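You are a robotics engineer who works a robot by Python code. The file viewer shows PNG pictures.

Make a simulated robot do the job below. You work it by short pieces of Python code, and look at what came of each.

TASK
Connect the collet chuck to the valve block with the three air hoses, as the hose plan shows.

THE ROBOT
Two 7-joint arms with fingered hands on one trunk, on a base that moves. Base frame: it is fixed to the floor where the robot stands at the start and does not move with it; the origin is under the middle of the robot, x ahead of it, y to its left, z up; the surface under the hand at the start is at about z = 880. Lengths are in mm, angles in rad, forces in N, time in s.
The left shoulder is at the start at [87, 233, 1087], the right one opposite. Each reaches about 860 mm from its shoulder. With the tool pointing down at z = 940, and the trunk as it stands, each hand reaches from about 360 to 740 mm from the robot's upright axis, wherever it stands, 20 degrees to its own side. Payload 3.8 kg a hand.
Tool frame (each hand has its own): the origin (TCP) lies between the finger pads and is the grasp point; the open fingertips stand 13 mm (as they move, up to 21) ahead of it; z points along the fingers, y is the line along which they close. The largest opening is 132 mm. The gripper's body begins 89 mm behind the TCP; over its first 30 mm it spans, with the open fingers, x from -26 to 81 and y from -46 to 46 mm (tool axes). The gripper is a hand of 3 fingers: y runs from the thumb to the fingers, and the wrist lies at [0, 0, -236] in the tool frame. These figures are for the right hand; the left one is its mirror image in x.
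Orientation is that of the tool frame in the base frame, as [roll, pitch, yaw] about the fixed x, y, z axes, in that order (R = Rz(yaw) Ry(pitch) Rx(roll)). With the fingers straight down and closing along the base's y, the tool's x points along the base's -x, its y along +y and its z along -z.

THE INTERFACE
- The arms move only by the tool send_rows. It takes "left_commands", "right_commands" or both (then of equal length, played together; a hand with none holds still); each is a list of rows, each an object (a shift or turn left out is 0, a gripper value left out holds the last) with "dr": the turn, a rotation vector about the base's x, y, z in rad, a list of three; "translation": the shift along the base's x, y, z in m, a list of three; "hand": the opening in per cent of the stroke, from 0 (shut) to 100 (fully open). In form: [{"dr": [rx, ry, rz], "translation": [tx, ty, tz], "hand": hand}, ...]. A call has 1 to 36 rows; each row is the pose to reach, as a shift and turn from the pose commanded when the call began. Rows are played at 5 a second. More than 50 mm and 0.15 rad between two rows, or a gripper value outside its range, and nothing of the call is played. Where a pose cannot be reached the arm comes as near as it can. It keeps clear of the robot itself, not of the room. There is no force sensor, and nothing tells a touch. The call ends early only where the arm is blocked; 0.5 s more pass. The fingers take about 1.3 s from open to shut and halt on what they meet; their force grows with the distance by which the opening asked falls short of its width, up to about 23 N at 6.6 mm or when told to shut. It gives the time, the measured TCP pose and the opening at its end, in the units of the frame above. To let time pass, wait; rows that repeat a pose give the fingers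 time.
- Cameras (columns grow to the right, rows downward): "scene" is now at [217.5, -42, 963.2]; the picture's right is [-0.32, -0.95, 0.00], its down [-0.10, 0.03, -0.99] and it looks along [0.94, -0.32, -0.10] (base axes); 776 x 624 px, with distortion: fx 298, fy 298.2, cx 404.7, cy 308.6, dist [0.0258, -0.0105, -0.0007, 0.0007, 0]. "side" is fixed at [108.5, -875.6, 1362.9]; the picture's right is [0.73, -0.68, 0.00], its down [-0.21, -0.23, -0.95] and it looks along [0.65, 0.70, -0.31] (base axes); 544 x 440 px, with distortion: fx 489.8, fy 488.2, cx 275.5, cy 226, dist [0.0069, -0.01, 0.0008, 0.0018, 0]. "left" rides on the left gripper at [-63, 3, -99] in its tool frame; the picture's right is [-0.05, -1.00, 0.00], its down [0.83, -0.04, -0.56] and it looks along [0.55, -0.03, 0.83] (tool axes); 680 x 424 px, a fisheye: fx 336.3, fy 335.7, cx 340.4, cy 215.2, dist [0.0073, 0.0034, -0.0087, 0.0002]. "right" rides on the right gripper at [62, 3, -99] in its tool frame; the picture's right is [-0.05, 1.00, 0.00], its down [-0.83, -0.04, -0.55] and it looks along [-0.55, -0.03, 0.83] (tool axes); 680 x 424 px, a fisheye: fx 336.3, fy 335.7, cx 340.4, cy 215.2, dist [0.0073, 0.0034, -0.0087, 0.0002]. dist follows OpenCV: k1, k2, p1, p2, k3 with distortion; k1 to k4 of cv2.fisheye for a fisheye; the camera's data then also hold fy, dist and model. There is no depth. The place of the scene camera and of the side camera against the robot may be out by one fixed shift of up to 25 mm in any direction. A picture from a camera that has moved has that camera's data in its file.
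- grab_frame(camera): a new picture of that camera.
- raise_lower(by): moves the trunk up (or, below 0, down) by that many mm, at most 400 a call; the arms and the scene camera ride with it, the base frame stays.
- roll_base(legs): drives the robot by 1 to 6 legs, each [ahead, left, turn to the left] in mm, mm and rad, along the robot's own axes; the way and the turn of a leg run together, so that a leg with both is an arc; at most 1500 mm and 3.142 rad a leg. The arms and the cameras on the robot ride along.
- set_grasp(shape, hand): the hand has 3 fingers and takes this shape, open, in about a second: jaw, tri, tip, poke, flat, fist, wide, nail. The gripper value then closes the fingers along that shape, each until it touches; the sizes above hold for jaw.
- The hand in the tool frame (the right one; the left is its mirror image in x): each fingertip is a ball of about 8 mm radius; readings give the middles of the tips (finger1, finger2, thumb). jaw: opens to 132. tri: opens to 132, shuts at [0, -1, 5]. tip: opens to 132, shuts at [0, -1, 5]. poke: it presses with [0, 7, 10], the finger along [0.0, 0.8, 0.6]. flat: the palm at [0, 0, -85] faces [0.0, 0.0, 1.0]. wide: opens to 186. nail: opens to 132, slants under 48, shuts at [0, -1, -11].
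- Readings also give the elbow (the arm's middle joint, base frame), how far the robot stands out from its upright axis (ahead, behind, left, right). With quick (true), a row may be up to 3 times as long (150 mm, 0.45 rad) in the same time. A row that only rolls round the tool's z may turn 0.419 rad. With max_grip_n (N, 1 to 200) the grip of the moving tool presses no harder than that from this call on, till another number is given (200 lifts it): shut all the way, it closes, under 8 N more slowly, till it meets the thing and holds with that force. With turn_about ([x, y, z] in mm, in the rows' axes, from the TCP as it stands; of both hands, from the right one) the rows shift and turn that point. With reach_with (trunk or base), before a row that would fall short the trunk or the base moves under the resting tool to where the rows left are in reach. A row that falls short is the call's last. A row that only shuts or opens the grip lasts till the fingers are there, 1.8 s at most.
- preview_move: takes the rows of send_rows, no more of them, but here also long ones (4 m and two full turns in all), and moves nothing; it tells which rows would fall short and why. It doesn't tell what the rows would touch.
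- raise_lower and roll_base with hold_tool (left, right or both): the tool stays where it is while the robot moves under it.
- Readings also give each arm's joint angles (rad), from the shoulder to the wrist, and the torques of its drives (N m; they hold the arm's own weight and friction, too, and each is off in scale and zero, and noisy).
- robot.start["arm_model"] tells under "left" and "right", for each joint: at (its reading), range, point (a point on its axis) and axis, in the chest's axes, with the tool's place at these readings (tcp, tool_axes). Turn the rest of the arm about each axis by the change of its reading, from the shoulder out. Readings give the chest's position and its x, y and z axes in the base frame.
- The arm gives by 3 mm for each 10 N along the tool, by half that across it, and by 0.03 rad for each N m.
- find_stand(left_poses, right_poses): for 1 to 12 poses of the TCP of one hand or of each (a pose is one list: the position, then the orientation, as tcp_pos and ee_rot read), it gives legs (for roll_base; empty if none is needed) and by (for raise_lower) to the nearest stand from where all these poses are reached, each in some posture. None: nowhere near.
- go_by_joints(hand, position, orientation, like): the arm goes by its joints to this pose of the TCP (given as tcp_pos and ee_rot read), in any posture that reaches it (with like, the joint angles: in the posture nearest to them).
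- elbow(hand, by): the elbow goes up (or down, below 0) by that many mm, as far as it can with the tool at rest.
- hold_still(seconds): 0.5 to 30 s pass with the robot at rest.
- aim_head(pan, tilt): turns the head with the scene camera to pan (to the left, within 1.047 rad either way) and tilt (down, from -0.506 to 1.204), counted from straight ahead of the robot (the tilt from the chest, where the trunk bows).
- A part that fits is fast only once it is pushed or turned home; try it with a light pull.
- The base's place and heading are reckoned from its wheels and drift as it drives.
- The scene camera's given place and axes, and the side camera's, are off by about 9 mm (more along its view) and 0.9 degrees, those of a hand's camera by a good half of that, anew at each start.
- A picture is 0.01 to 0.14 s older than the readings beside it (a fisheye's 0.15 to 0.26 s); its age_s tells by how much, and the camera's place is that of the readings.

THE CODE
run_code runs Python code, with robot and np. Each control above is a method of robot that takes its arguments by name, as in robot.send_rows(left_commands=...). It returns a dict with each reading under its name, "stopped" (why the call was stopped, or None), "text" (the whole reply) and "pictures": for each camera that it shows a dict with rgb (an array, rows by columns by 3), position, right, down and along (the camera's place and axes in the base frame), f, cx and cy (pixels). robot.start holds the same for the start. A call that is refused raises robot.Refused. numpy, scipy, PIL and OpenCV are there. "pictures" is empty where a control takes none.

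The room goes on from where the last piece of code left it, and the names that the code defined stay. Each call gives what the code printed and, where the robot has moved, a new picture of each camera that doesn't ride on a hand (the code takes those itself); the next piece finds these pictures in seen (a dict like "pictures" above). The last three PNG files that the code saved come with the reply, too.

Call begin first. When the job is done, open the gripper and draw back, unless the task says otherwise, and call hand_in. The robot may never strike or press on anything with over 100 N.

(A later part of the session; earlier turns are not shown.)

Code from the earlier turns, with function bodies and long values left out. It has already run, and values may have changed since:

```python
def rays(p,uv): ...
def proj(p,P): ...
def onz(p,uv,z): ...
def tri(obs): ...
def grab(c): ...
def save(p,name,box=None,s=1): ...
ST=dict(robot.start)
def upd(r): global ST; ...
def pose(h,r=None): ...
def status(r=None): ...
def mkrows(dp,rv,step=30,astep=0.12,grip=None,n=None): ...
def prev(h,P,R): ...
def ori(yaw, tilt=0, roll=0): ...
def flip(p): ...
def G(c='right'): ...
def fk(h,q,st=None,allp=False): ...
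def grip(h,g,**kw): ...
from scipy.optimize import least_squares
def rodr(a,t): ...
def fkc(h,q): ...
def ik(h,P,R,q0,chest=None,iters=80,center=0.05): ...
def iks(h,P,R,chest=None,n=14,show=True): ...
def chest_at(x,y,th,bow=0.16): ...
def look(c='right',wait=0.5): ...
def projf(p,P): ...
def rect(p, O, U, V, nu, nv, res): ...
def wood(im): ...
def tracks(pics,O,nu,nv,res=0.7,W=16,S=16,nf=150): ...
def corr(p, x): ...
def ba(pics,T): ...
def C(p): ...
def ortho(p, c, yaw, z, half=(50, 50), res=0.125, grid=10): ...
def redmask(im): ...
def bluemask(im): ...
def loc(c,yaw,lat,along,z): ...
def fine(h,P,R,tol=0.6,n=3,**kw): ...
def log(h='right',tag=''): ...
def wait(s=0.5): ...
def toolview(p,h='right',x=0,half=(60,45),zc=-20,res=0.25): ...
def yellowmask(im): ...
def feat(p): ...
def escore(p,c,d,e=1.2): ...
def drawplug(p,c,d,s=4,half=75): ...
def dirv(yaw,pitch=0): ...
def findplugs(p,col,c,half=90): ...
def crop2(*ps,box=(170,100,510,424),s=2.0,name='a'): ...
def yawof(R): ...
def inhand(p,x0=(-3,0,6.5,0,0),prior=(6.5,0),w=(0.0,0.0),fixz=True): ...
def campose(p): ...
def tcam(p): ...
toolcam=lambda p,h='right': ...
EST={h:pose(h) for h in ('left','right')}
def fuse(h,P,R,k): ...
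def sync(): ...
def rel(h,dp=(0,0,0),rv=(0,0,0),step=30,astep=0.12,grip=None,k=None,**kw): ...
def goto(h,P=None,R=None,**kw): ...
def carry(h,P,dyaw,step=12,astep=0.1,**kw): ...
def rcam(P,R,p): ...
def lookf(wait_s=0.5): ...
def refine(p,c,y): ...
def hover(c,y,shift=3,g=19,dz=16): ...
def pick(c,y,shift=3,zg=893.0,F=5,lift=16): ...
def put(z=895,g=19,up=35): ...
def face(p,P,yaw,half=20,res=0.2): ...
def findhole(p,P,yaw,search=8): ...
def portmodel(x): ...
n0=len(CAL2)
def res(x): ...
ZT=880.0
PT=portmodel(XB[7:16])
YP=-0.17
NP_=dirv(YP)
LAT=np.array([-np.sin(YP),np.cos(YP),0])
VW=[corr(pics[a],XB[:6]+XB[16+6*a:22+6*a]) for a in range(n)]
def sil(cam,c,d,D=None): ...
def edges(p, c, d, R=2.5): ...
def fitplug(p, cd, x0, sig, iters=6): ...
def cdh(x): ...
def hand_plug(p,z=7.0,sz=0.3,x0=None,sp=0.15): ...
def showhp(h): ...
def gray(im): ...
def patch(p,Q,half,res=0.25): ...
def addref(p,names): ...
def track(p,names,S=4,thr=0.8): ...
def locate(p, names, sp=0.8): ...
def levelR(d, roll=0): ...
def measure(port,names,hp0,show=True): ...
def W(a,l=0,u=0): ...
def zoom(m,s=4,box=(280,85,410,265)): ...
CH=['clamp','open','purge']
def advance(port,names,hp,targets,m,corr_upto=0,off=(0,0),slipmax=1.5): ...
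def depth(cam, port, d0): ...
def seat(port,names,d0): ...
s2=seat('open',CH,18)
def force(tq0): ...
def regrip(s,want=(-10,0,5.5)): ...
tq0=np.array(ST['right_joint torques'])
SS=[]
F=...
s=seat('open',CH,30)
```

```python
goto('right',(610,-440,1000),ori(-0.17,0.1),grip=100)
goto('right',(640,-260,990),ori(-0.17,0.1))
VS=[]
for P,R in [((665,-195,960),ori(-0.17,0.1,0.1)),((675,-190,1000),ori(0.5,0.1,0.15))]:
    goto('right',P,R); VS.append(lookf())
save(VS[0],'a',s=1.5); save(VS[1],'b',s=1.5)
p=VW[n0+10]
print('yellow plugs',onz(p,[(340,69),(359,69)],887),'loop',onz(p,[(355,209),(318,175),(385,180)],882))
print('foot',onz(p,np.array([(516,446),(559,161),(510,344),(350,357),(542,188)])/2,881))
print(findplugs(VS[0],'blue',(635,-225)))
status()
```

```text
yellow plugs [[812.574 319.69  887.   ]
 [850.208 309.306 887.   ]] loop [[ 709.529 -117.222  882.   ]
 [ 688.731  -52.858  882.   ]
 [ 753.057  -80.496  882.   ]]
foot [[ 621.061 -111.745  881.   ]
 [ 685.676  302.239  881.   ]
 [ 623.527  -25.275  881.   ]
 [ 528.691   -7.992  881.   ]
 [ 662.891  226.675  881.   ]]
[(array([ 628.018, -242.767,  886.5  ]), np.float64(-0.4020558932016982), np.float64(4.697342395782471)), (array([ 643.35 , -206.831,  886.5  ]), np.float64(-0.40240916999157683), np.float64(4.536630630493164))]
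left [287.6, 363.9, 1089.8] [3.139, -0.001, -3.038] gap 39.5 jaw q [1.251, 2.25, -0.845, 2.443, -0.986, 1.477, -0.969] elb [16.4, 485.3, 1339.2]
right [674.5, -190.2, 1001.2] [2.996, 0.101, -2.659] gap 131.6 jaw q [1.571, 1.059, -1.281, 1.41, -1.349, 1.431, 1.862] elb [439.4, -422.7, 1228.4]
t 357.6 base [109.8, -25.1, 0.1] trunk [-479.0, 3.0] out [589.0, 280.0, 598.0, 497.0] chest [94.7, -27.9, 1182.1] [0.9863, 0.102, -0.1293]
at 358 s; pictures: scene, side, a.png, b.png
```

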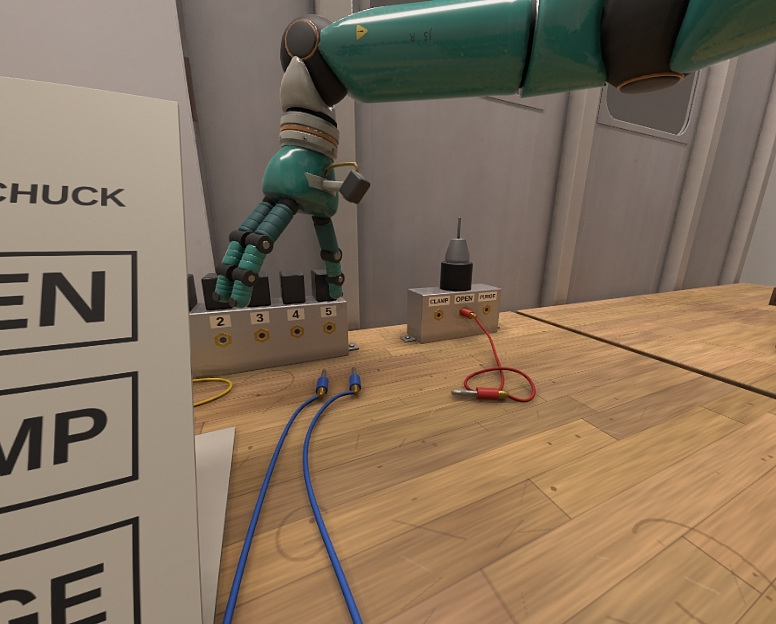

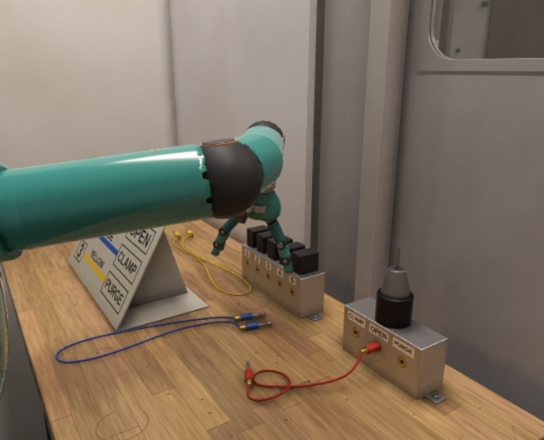

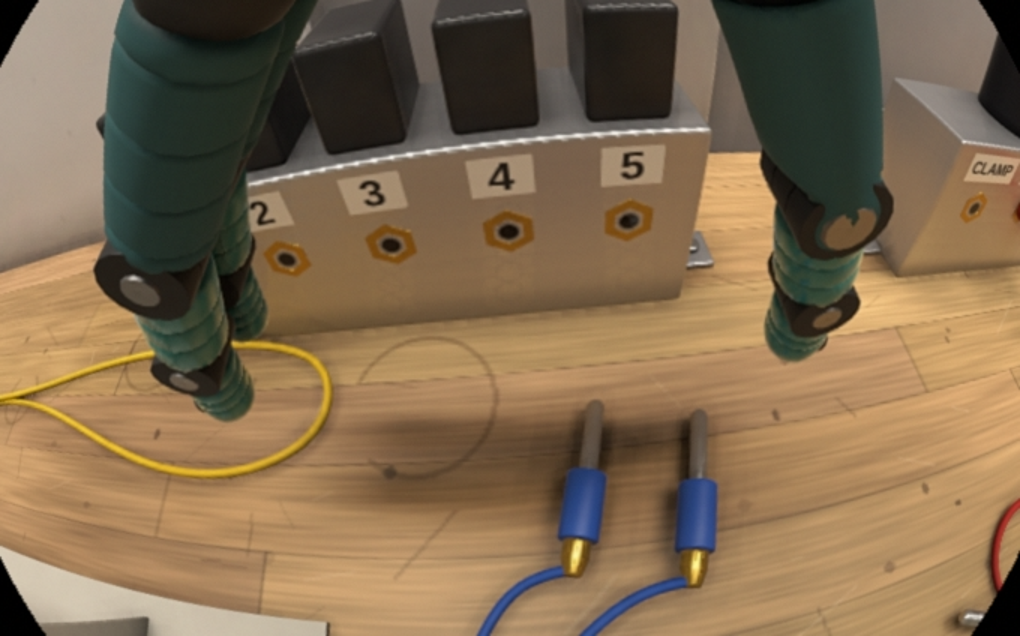

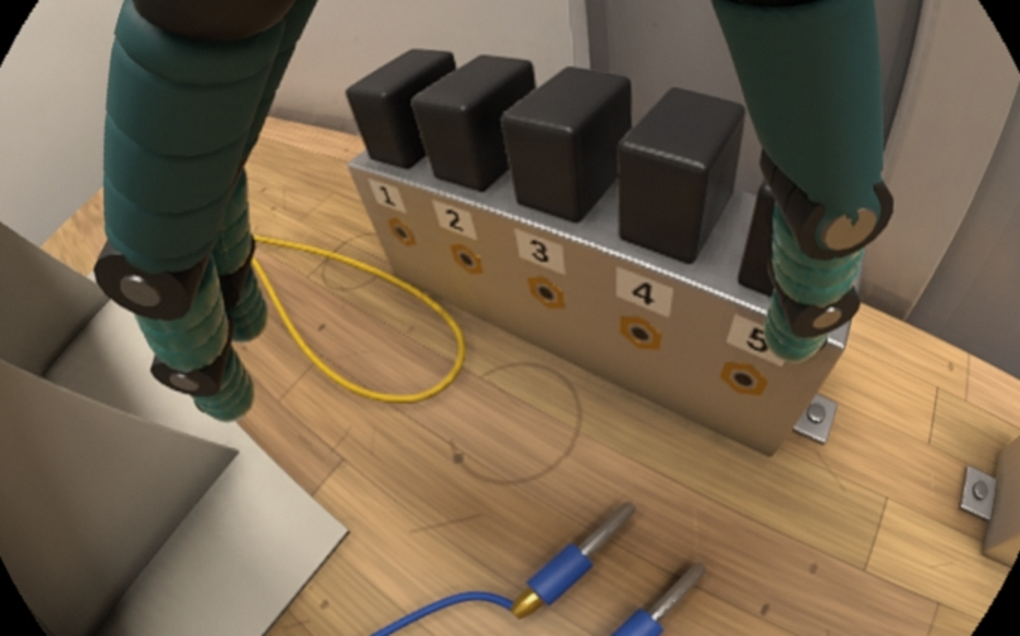

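```python
def pnp(p,names):
    obs=[(PT[k],f[0]) for k in names for f in [findhole(p,PT[k],YP,4)] if f]
    Q=np.array([o[0] for o in obs]); U=np.array([o[1] for o in obs])
    x=least_squares(lambda x:np.r_[(projf(corr(p,x),Q)-U).ravel()/0.25,x/[.7,.7,.7,.002,.002,.002]],np.zeros(6),method='lm').x
    print('pnp',len(obs),x[:3],np.linalg.norm(projf(corr(p,x),Q)-U,axis=1)); return corr(p,x)
VA=['1','2','3','4','5']
addref(pnp(VS[0],VA),['3','4','5']); addref(pnp(VS[1],VA),['1','2'])
def restz(p,tcpz):
    # in-hand height of a plug that rests on the bench
    z=tcpz-886.5; h=None
    for i in range(5):
        h=hand_plug(p,z,0.05,None if h is None else h['x']); c,d=h['c'],h['d']
        low=max((c+d*12)[2]+6.5,(c-d*12)[2]+6.5,(c+d*38.6)[2]+3.1)
        z+=(tcpz-ZT-low)*1.1
    return z,h
def pick(c,y,shift=3,zg=893.0,F=5,lift=16):
    P=c-shift*dirv(y); P[2]=zg+6
    goto('right',P,ori(y),step=4); P[2]=zg
    tq=np.array(ST['right_joint torques']); zs=[EST['right'][0][2]-6]
    goto('right',P,None,step=1.5,k=0.0); zs=[pose('right')[0][2]]
    a=lookf(); zs.append(campose(G())[0][2]); print('F',force(tq).round(1))
    grip('right',0,max_grip_n=F); wait(0.6); b=lookf(); zs+=[pose('right')[0][2],campose(G())[0][2]]
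    tz=0.7*np.mean(zs)+0.3*893.8; z,h=restz(b,tz); print('tcp z',np.round(zs,1),'in-hand z %.2f'%z); showhp(h)
    rel('right',(0,0,lift),step=5); d=lookf(); print('gap',ST['right_finger_gap'],ST['right_fingertips'])
    h2=hand_plug(d,z,0.3,h['x']); showhp(h2)
    return (a,b,d),h2
goto('right',(630,-240,960),ori(-0.40),grip=30)
c,y,a=hover(np.array([628,-242.8,886.5]),-0.402,g=17)
ps,hp0=pick(c,y); crop2(*ps,s=1.6); status()
```

```text
pnp 4 [-0.716 -0.197 -0.647] [0.063 0.108 0.13  0.166]
pnp 5 [ 0.168 -0.533  0.129] [0.169 0.099 0.054 0.049 0.04 ]
refined [1.882 0.978 0.   ] -0.0012261104305417159 4.042355537414551
F [-0.3  0.2 -2.5]
tcp z [895.3 894.5 893.8 894.3] in-hand z 7.74
plug c [-1.56 -1.32  7.74] yaw -0.019 pitch 0.003 tip [-43.25  -2.13   7.62] e 0.14
gap 9.7 [[11.6, 12.1, 4.7], [-12.0, 12.2, 4.4], [-0.4, -15.3, 4.1]]
plug c [-1.46 -1.27  7.82] yaw -0.015 pitch 0.004 tip [-43.16  -1.9    7.66] e 0.22
left [287.5, 363.9, 1090.0] [3.139, 0.001, -3.037] gap 39.5 jaw q [1.26, 2.262, -0.841, 2.445, -0.979, 1.477, -0.974] elb [11.6, 483.3, 1338.6]
right [626.7, -240.7, 908.1] [3.136, 0.002, 2.733] gap 9.7 jaw q [1.496, 1.15, -1.445, 1.646, -1.503, 1.328, 2.883] elb [424.6, -449.8, 1214.5]
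t 367.4 base [109.8, -25.1, 0.1] trunk [-479.0, 3.0] out [541.0, 280.0, 597.0, 530.0] chest [97.0, -28.8, 1181.1] [0.9853, 0.1019, -0.1371]
at 367 s; pictures: scene, side, a.png
```

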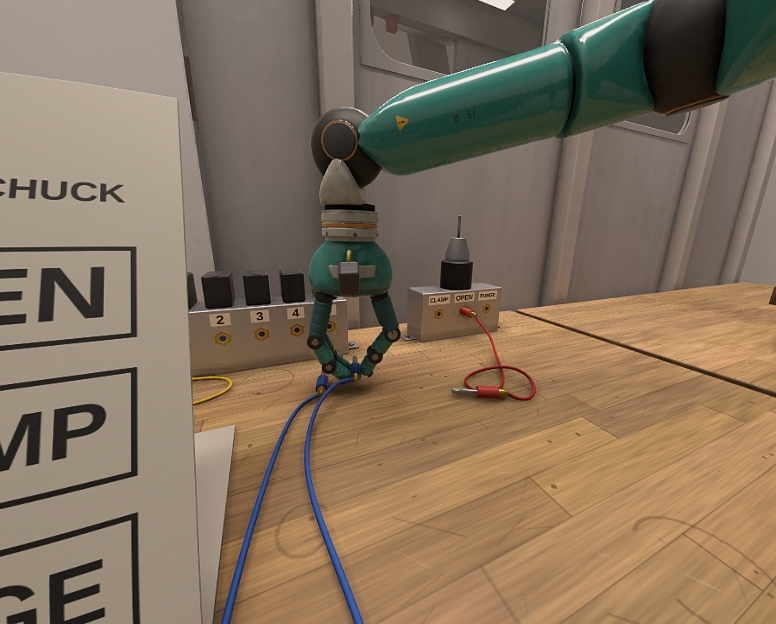

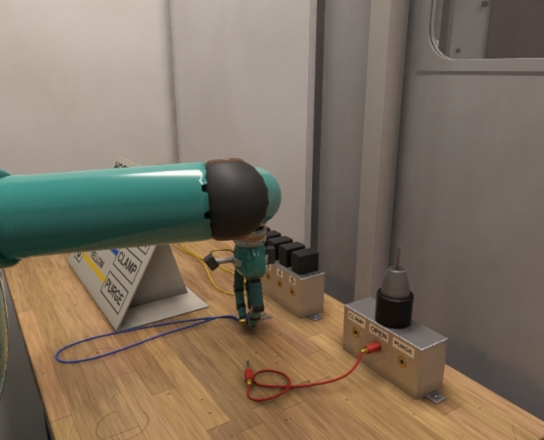

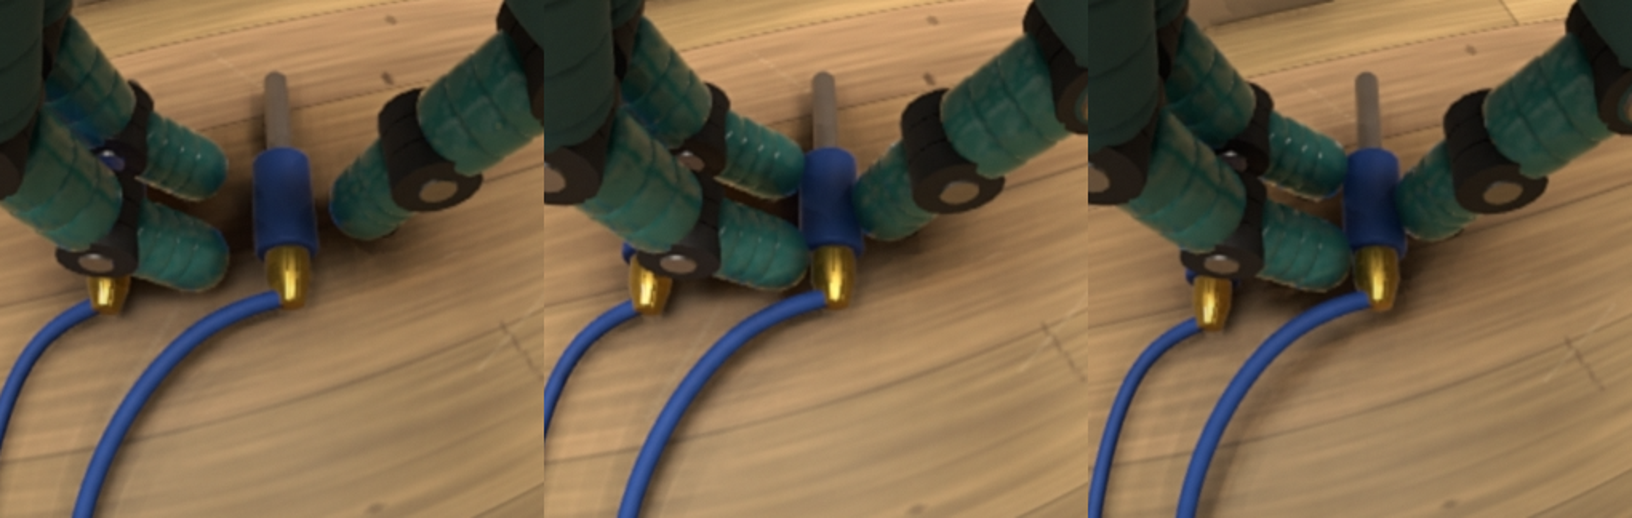

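```python
def lineup(port,names,hp0,roll=0,far=45):
    R=levelR(hp0['d'],roll); goto('right',PT[port]-W(far)-R.apply(hp0['tip']),R,step=12,astep=0.06)
    m1=measure(port,names,hp0); hp=m1['h']
    R=levelR(hp['d'],roll); goto('right',PT[port]-W(20)-R.apply(hp['tip']),R,step=5)
    m2=measure(port,names,hp)
    save(m2['p'],'a',s=1.5); save(np.hstack([drawplug(m['h']['q'],m['h']['c'],m['h']['d'],s=4) for m in (m1,m2)]),'b')
    return hp,m2
grip('right',0,max_grip_n=8)
rel('right',(0,0,35),step=8)
goto('right',(590,-340,945),ori(-0.25),step=12); h=hand_plug(lookf(),hp0['x'][2],0.3,hp0['x']); showhp(h)
hp,m=lineup('clamp',CH,h)
```

```text
plug c [-1.67 -0.94  7.96] yaw -0.017 pitch 0.009 tip [-43.36  -1.65   7.6 ] e 0.17
tip along/left/up [-44.77   0.96  -0.15] dir [-0.004  0.002] inhand [-1.76 -0.86  8.11] [-0.02   0.009] [-43.45  -1.72   7.71] gap 9.7 (7, 0.05, array([ 0.16,  0.42, -0.29]))
tip along/left/up [-19.98   0.46  -0.58] dir [0.006 0.003] inhand [-1.84 -0.96  8.22] [-0.018  0.014] [-43.53  -1.69   7.63] gap 9.7 (8, 0.08, array([ 0.33,  0.1 , -0.77]))
at 376 s; pictures: scene, side, a.png, b.png
```

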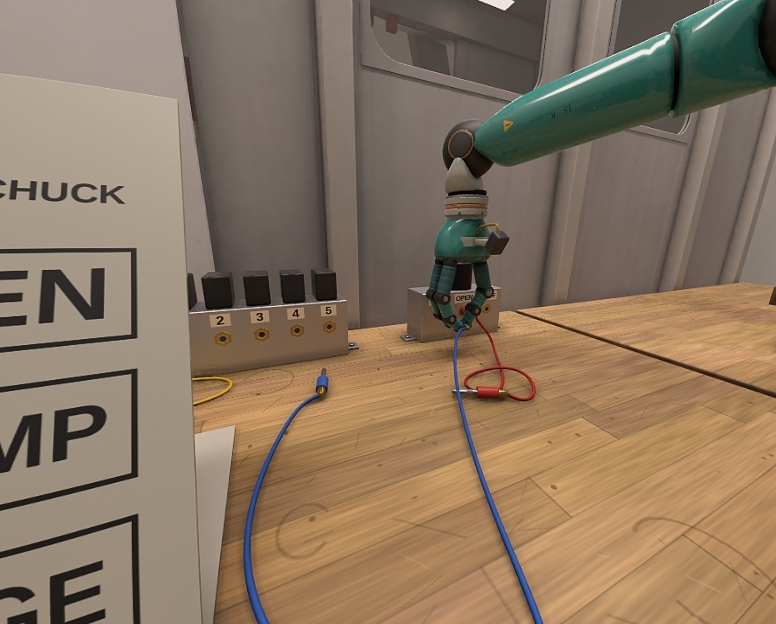

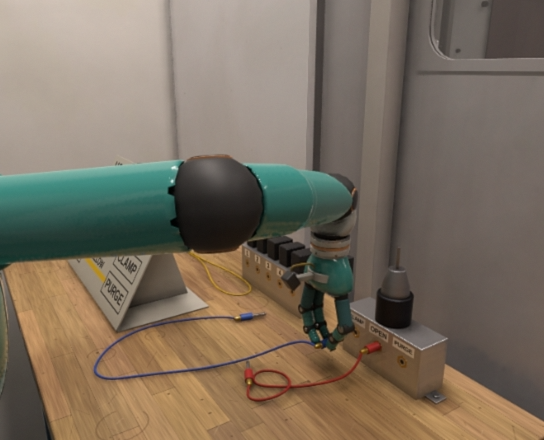

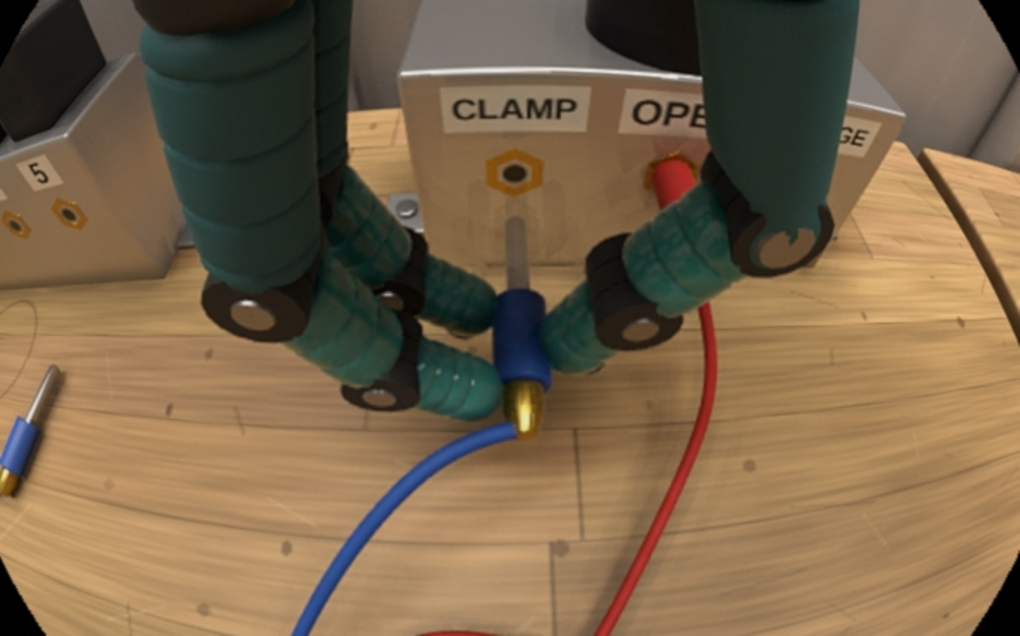

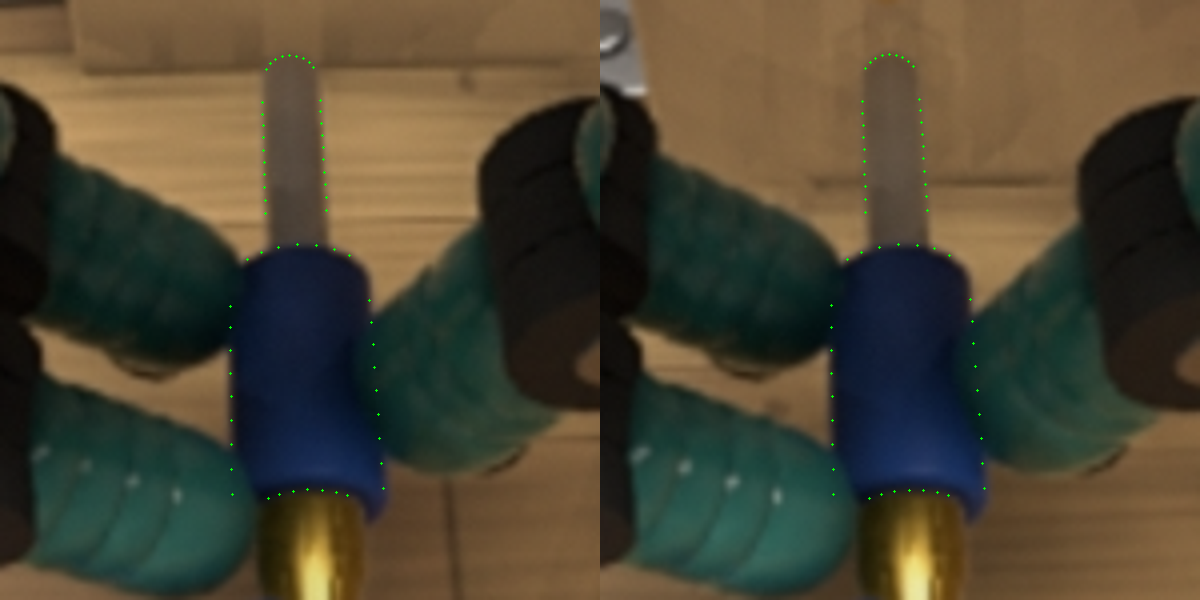

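```python
def enter(port,names,hp,m,targets=(-10,-4,-1.5,1.5,4.5,8,12,15,18),off=(0,0)):
    out=[]; tq=None
    for t in targets:
        e=m['P']+m['R'].apply(hp['tip'])-PT[port]; ea,el,eu=e@NP_,e@LAT-off[0],e[2]-off[1]
        g=0.7 if ea<0 else 0.4
        rel('right',W(t-ea,-g*el,-g*eu),step=2 if t<-3 else 1,k=0.1)
        m=measure(port,names,hp,show=False); out.append(m)
        if t<=-4 or tq is None: tq=np.array(ST['right_joint torques'])
        e=m['P']+m['R'].apply(hp['tip'])-PT[port]; F=force(tq); sl=m['h']['c']-hp['c']
        print('t',t,'tip',np.array([e@NP_,e@LAT,e[2]]).round(2),'F',F.round(1),'slip',sl.round(1),'dang',(m['h']['x'][3:]-hp['x'][3:]).round(3),'gap',ST['right_finger_gap'],m['p'].get('nobs',[0])[0])
        if np.linalg.norm(sl)>2.0 or (t<6 and F[0]>3.5) or F[0]>8 or ST['right_finger_gap']<5: print('HALT'); break
    save(np.hstack([zoom(m,3,(285,100,400,280)) for m in (out[1:5]+out[-1:] if len(out)>5 else out)]),'a')
    return out
hp=hand_plug(m['p'],7.8,0.05,hp['x']); showhp(hp)
ms=enter('clamp',CH,hp,m)
```

```text
plug c [-1.58 -0.95  7.8 ] yaw -0.017 pitch 0.010 tip [-43.27  -1.67   7.4 ] e 0.28
t -10 tip [-11.12  -1.32   0.5 ] F [0. 0. 0.] slip [-0.2  0.1  0.1] dang [-0.002  0.008] gap 9.7 8
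t -4 tip [-3.91 -0.73  0.21] F [0. 0. 0.] slip [-0.1  0.1  0.1] dang [-0.002  0.008] gap 9.7 7
t -1.5 tip [-0.93  0.23  0.16] F [-0.  -0.   0.1] slip [-0.9  0.1  0.1] dang [-0.    0.09] gap 9.6 8
t 1.5 tip [ 1.32  0.28 -1.12] F [-0.1  0.1 -0. ] slip [-0.9  0.1  0.1] dang [-0.005  0.086] gap 9.6 6
t 4.5 tip [ 5.21  0.26 -0.95] F [ 0.1  0.2 -0.4] slip [0. 0. 0.] dang [-0.007  0.001] gap 9.6 5
t 8 tip [ 7.75  0.14 -0.87] F [ 0.   0.2 -0.1] slip [ 0.6 -0.  -0.1] dang [-0.004 -0.056] gap 9.6 5
t 12 tip [11.16  0.37 -0.1 ] F [ 2.3  0.2 -0.3] slip [ 0.8 -0.  -0.1] dang [-0.016 -0.048] gap 9.6 6
t 15 tip [14.86  0.02  0.51] F [ 3.  -0.1  0.5] slip [ 0.6 -0.1  0. ] dang [-0.007 -0.033] gap 9.5 5
t 18 tip [17.78  0.02  0.45] F [ 3.1 -0.   0.6] slip [-0.4 -0.1  0.1] dang [0.01  0.085] gap 9.5 5
at 390 s; pictures: scene, side, a.png
```

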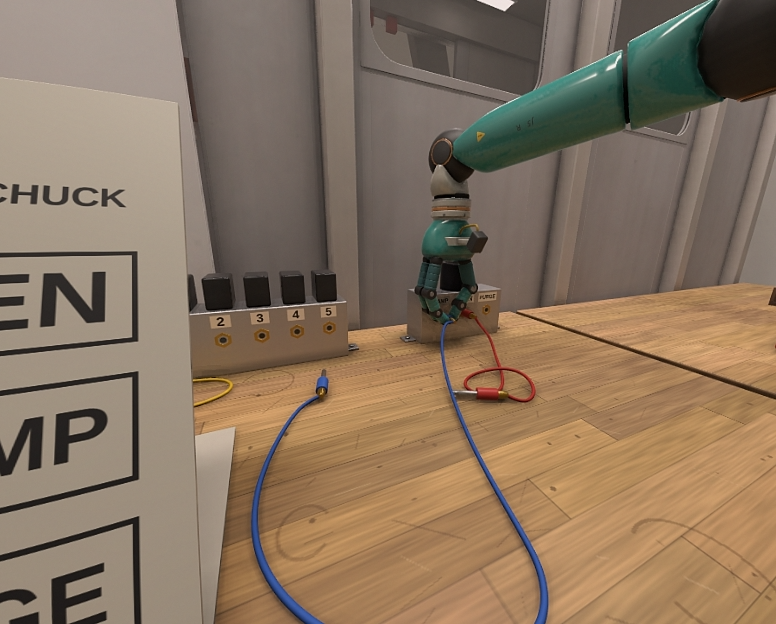

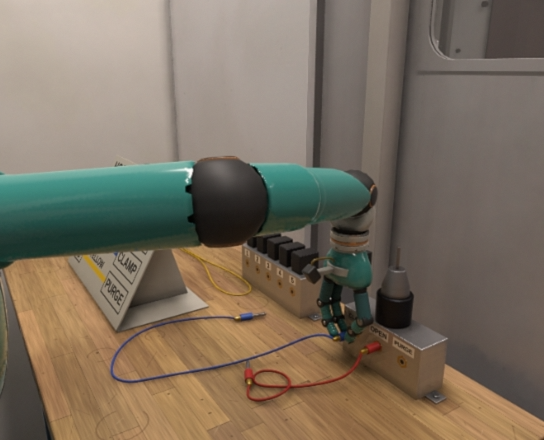

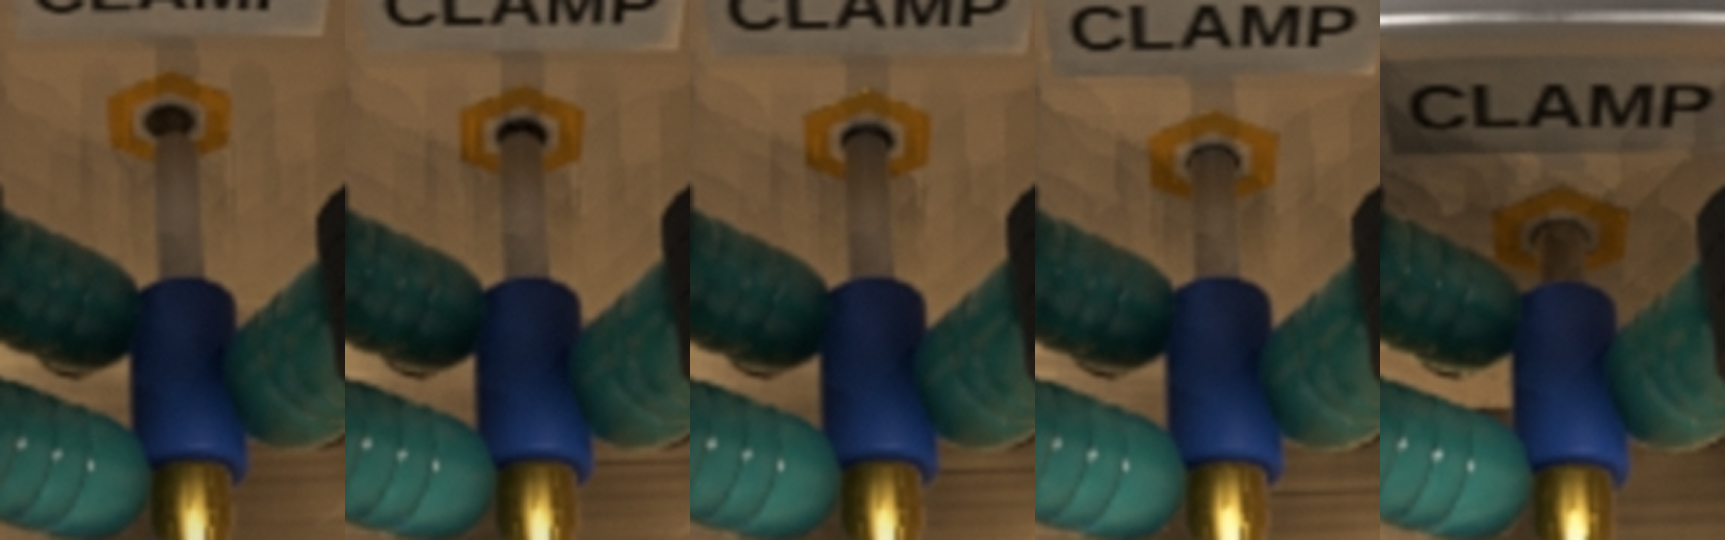

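```python
def regrasp(port,names,d0=18,roll=0,tilt=0.15,want=(-11,0.3,5.5)):
    rel('right',W(-1.5),step=1,k=0); grip('right',16); s=seat(port,names,d0)
    R=ori(YP,tilt,roll); P=s['c']-R.apply(want)
    rel('right',P-s['P'],(R*s['R'].inv()).as_rotvec(),step=2,astep=0.03); s1=seat(port,names,s['dep'])
    regrip(s1,want); s2=seat(port,names,s1['dep'])
    save(np.hstack([drawplug(s['cam'],s['c'],s['d'],s=3,half=85) for s in (s,s1,s2)]),'a')
    return s2
def home(port,names,s):
    tq0=np.array(ST['right_joint torques']); SS=[]
    grip('right',0,max_grip_n=23); s=seat(port,names,s['dep']); SS.append(s); ok=False
    for i in range(13):
        rel('right',W(2.5),step=1,k=0); s=seat(port,names,s['dep']+1); F=force(tq0); print('    F',F.round(1)); SS.append(s)
        if F[0]>16.5 or s['ch'][0]>-6: break
    print('pushed to',s['dep'],F)
    for i in range(6):
        rel('right',W(-4 if F[0]>5 else -2),step=1,k=0); wait(); F=force(tq0)
        if F[0]<-4: break
    s=seat(port,names,s['dep']); print('pull',F.round(1)); SS.append(s)
    rel('right',W(-F[0]*0.45),step=1,k=0)
    grip('right',16); s=seat(port,names,s['dep']); SS.append(s)
    save(np.hstack([drawplug(s['cam'],s['c'],s['d'],s=3,half=85)[:,100:400] for s in (SS[0],SS[len(SS)//2],SS[-3],SS[-2],SS[-1])]),'a')
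    return s
s=regrasp('clamp',CH)
```

```text
depth 16.89 yaw 0.010 pitch -0.005 sleeve in tool [-0.4  -1.12  7.98] gap 19.4 tq [10.08, 5.59, 5.62, -1.06, 0.08, 0.0] (6, 0.12, array([ 1.26, -1.13, -0.46]))
depth 16.74 yaw 0.010 pitch 0.010 sleeve in tool [-12.1    0.67   6.46] gap 20.6 tq [8.52, 5.39, 6.01, -0.87, 0.06, 0.04] (7, 0.1, array([-0.08, -0.41, -0.1 ]))
depth 16.89 yaw 0.012 pitch 0.010 sleeve in tool [-11.19   0.42   5.84] gap 19.9 tq [8.87, 6.2, 6.03, -0.98, -0.04, 0.0] (6, 0.07, array([ 0.04, -0.31, -0.28]))
at 396 s; pictures: scene, side, a.png
```

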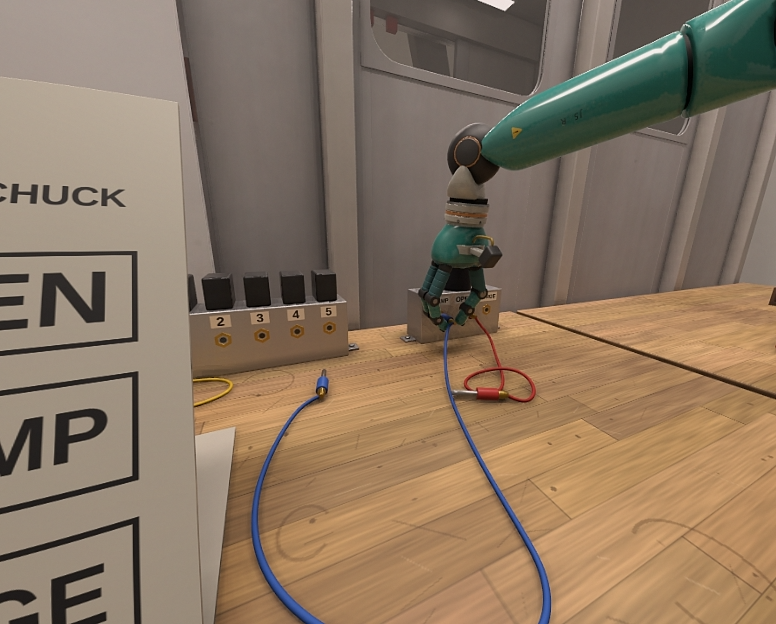

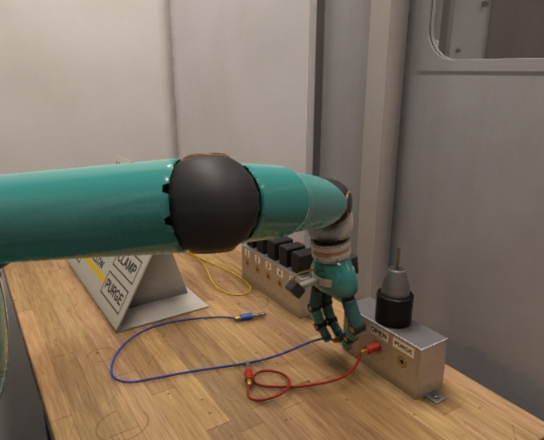

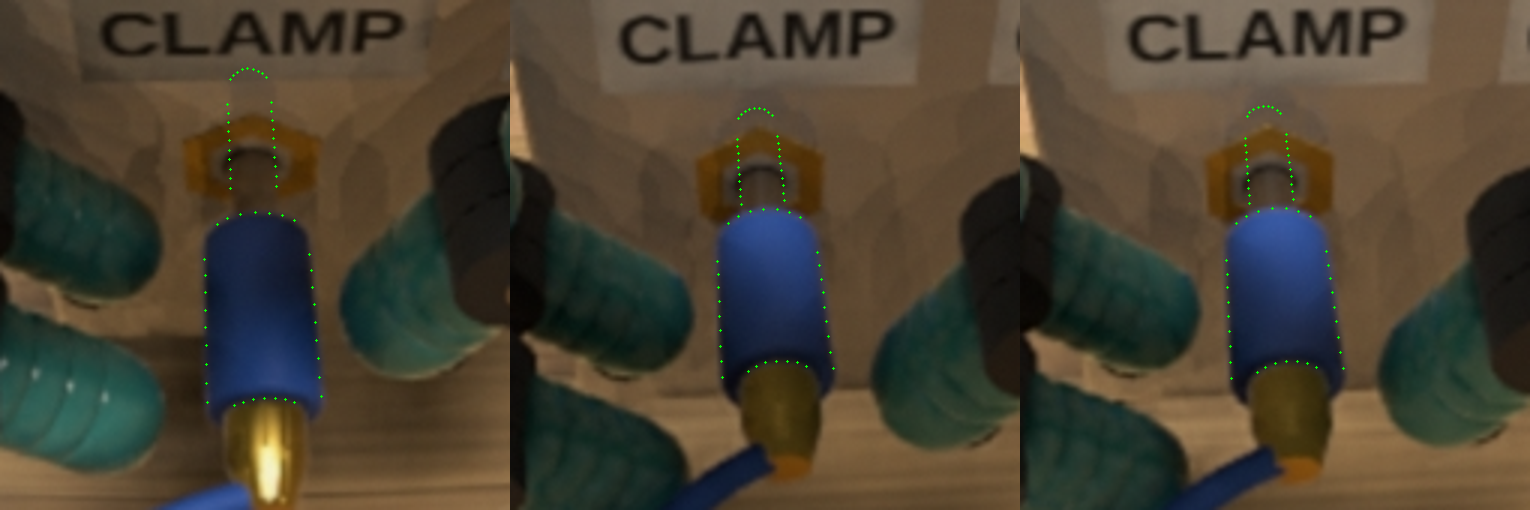

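```python
s=home('clamp',CH,s)
```

```text
depth 17.39 yaw 0.034 pitch 0.010 sleeve in tool [-11.78  -0.54   5.81] gap 8.2 tq [8.45, 6.95, 6.24, -1.05, -0.32, -0.09] (6, 0.11, array([ 0.4 ,  0.08, -0.74]))
depth 17.41 yaw 0.026 pitch 0.008 sleeve in tool [-11.56  -0.07   5.01] gap 8.5 tq [9.59, 6.42, 6.55, -1.74, -0.82, -0.7] (6, 0.06, array([-1.13, -0.26, -1.35]))
    F [ 4.5 -0.9 -0.8]
depth 18.49 yaw 0.036 pitch 0.008 sleeve in tool [-11.19  -0.06   4.67] gap 8.5 tq [10.23, 6.27, 7.22, -2.6, -1.51, -1.29] (7, 0.07, array([-1.43, -0.27, -1.28]))
    F [ 8.4 -1.6 -1.1]
depth 19.30 yaw 0.021 pitch 0.010 sleeve in tool [-10.81  -0.07   4.45] gap 8.6 tq [10.75, 6.32, 7.41, -3.17, -2.0, -1.78] (7, 0.08, array([-1.93, -0.08, -1.15]))
    F [11.5 -2.2 -1.8]
depth 22.65 yaw 0.017 pitch 0.009 sleeve in tool [-11.05  -0.11   4.7 ] gap 8.6 tq [10.28, 5.91, 7.45, -2.86, -1.58, -1.55] (7, 0.05, array([-0.75, -0.18, -0.91]))
    F [ 9.6 -1.4 -1.5]
depth 24.87 yaw 0.015 pitch 0.012 sleeve in tool [-11.04  -0.13   4.57] gap 8.6 tq [10.62, 6.02, 7.58, -2.77, -1.52, -1.61] (7, 0.11, array([-0.39, -0.57, -1.04]))
    F [ 9.6 -1.1 -1. ]
depth 27.74 yaw 0.039 pitch 0.015 sleeve in tool [-11.25  -0.13   4.71] gap 8.6 tq [10.49, 6.44, 7.49, -2.96, -1.7, -1.6] (7, 0.05, array([-0.04, -0.72, -0.98]))
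    F [10.  -1.8 -1.1]
depth 30.33 yaw 0.007 pitch 0.010 sleeve in tool [-11.21  -0.     4.91] gap 8.6 tq [10.85, 6.36, 7.4, -2.92, -1.7, -1.61] (6, 0.07, array([ 0.29, -0.47, -0.48]))
    F [10.  -1.8 -0.9]
depth 30.30 yaw 0.002 pitch 0.010 sleeve in tool [-10.7   -0.05   4.49] gap 8.4 tq [11.46, 6.68, 8.21, -3.3, -2.23, -2.37] (6, 0.1, array([-1.18, -0.24, -0.86]))
    F [13.9 -1.9 -1.2]
depth 30.40 yaw 0.000 pitch 0.008 sleeve in tool [-10.36   0.05   4.2 ] gap 8.4 tq [12.05, 6.73, 8.42, -4.27, -2.97, -2.9] (6, 0.11, array([-2.43, -0.12, -1.09]))
    F [17.7 -3.3 -1.9]
pushed to 30.397624128102958 [17.71  -3.264 -1.863]
depth 30.76 yaw -0.006 pitch 0.009 sleeve in tool [-12.27  -0.16   5.46] gap 8.2 tq [8.18, 5.71, 5.39, 0.28, 1.0, 0.9] (7, 0.09, array([ 0.53, -1.31,  0.62]))
pull [-5.9  1.4  0.8]
depth 30.85 yaw -0.011 pitch 0.013 sleeve in tool [-12.87   0.04   4.83] gap 22.9 tq [9.24, 5.71, 5.9, -0.99, -0.02, -0.09] (5, 0.1, array([-1.52, -0.92, -0.13]))
at 418 s; pictures: scene, side, a.png
```

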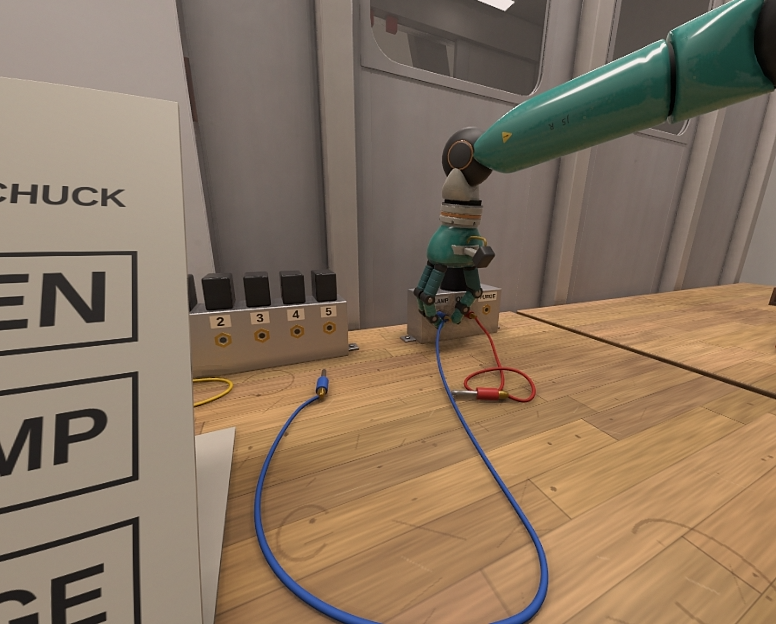

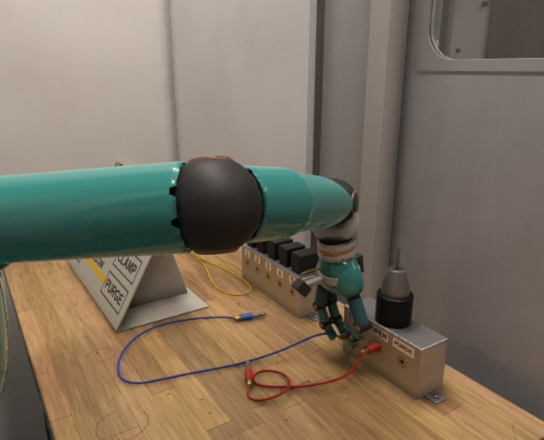

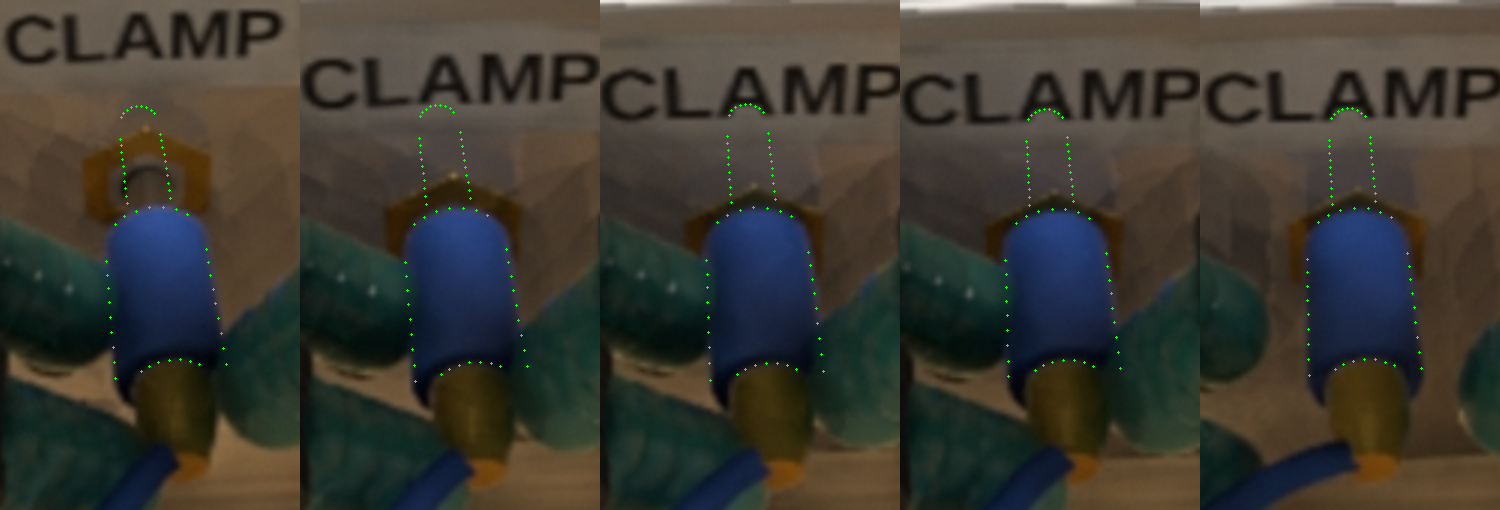

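```python
rel('right',W(-8,0,35),step=6)
goto('right',(520,-320,1050),ori(-0.1,-0.1),grip=100)
a=lookf(); save(a,'a',s=1.5)
def topview(p,c=(590,-300),half=(300,220),res=0.6):
    return ortho(p,c,0,882,half,res,50)
save(topview(a),'b')
```

```text
at 422 s; pictures: scene, side, a.png, b.png
```

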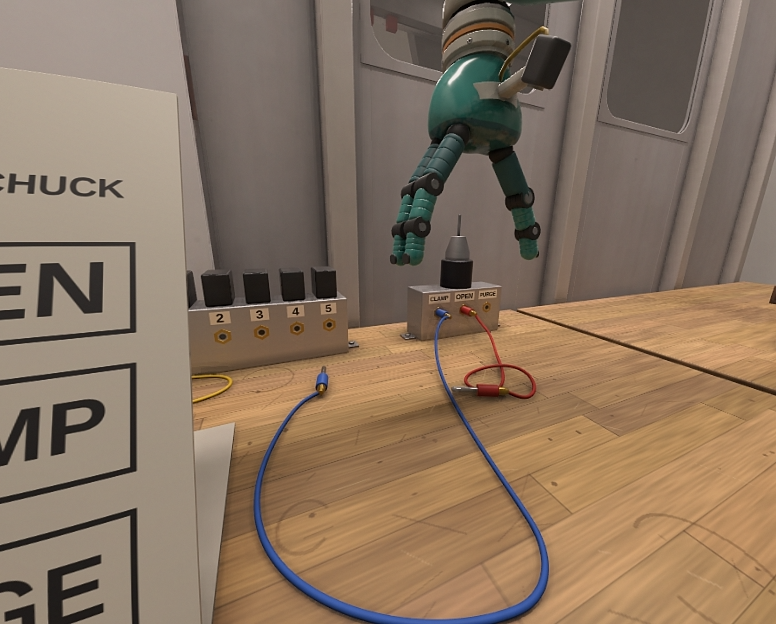

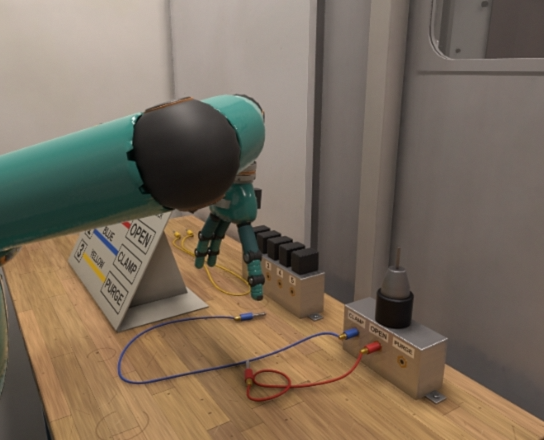

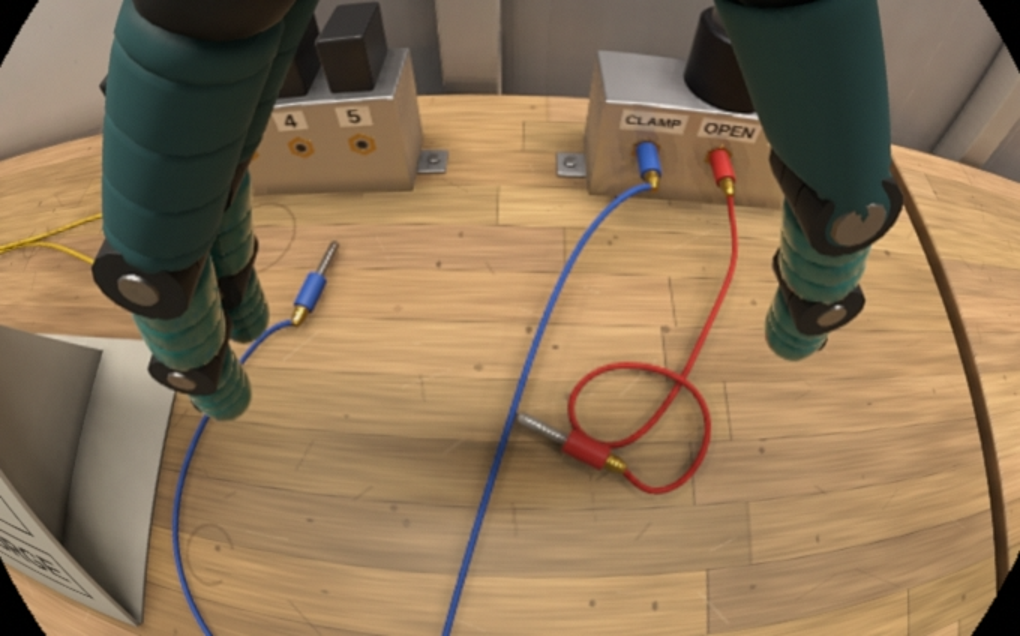

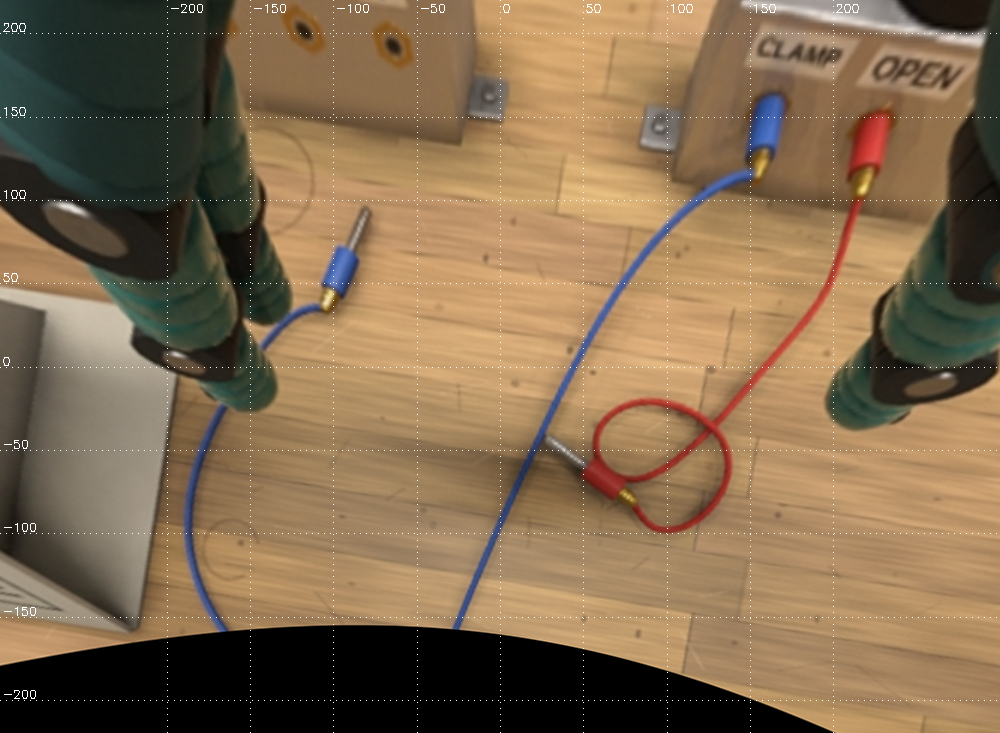

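```python
pl=findplugs(a,'blue',(640,-205),50); print(pl)
c,y,_=pl[0]; y=-0.40
goto('right',(635,-205,950),ori(y),grip=30)
c,y,a=hover(c,y)
ps,hp0=pick(c,y); crop2(*ps,s=1.6)
if ST['right_finger_gap']>5:
    rel('right',(0,0,15),step=8)
    goto('right',(545,-225,920),ori(-0.25),step=12); b=lookf(); save(b,'b',s=1.5); status()
```

```text
[(array([ 643.492, -205.445,  886.5  ]), np.float64(-0.3809514795745006), np.float64(5.396683692932129))]
refined [-0.23  -0.878  0.   ] 0.0004607474126641642 4.057798385620117
F [-0.  -0.6 -2.3]
tcp z [894.9 894.7 894.7 894.2] in-hand z 7.84
plug c [-3.76 -1.35  7.84] yaw -0.117 pitch -0.003 tip [-45.18  -6.21   7.96] e 0.25
gap 7.3 [[11.1, 10.3, 4.4], [-12.8, 11.5, 6.7], [-0.7, -14.9, 4.2]]
plug c [-3.59 -1.16  7.93] yaw -0.111 pitch -0.015 tip [-45.03  -5.76   8.57] e 0.25
left [286.5, 362.7, 1090.2] [3.139, -0.001, -3.038] gap 39.5 jaw q [1.253, 2.253, -0.843, 2.445, -0.984, 1.477, -0.97] elb [14.0, 482.0, 1339.7]
right [545.2, -226.9, 920.7] [-3.139, -0.002, 2.885] gap 7.3 jaw q [1.504, 1.264, -1.454, 1.995, -1.539, 1.323, 2.976] elb [396.4, -474.2, 1227.7]
t 435.3 base [109.8, -25.1, 0.1] trunk [-479.0, 3.0] out [461.0, 280.0, 598.0, 551.0] chest [95.5, -28.7, 1182.4] [0.9861, 0.102, -0.131]
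at 435 s; pictures: scene, side, a.png, b.png
```

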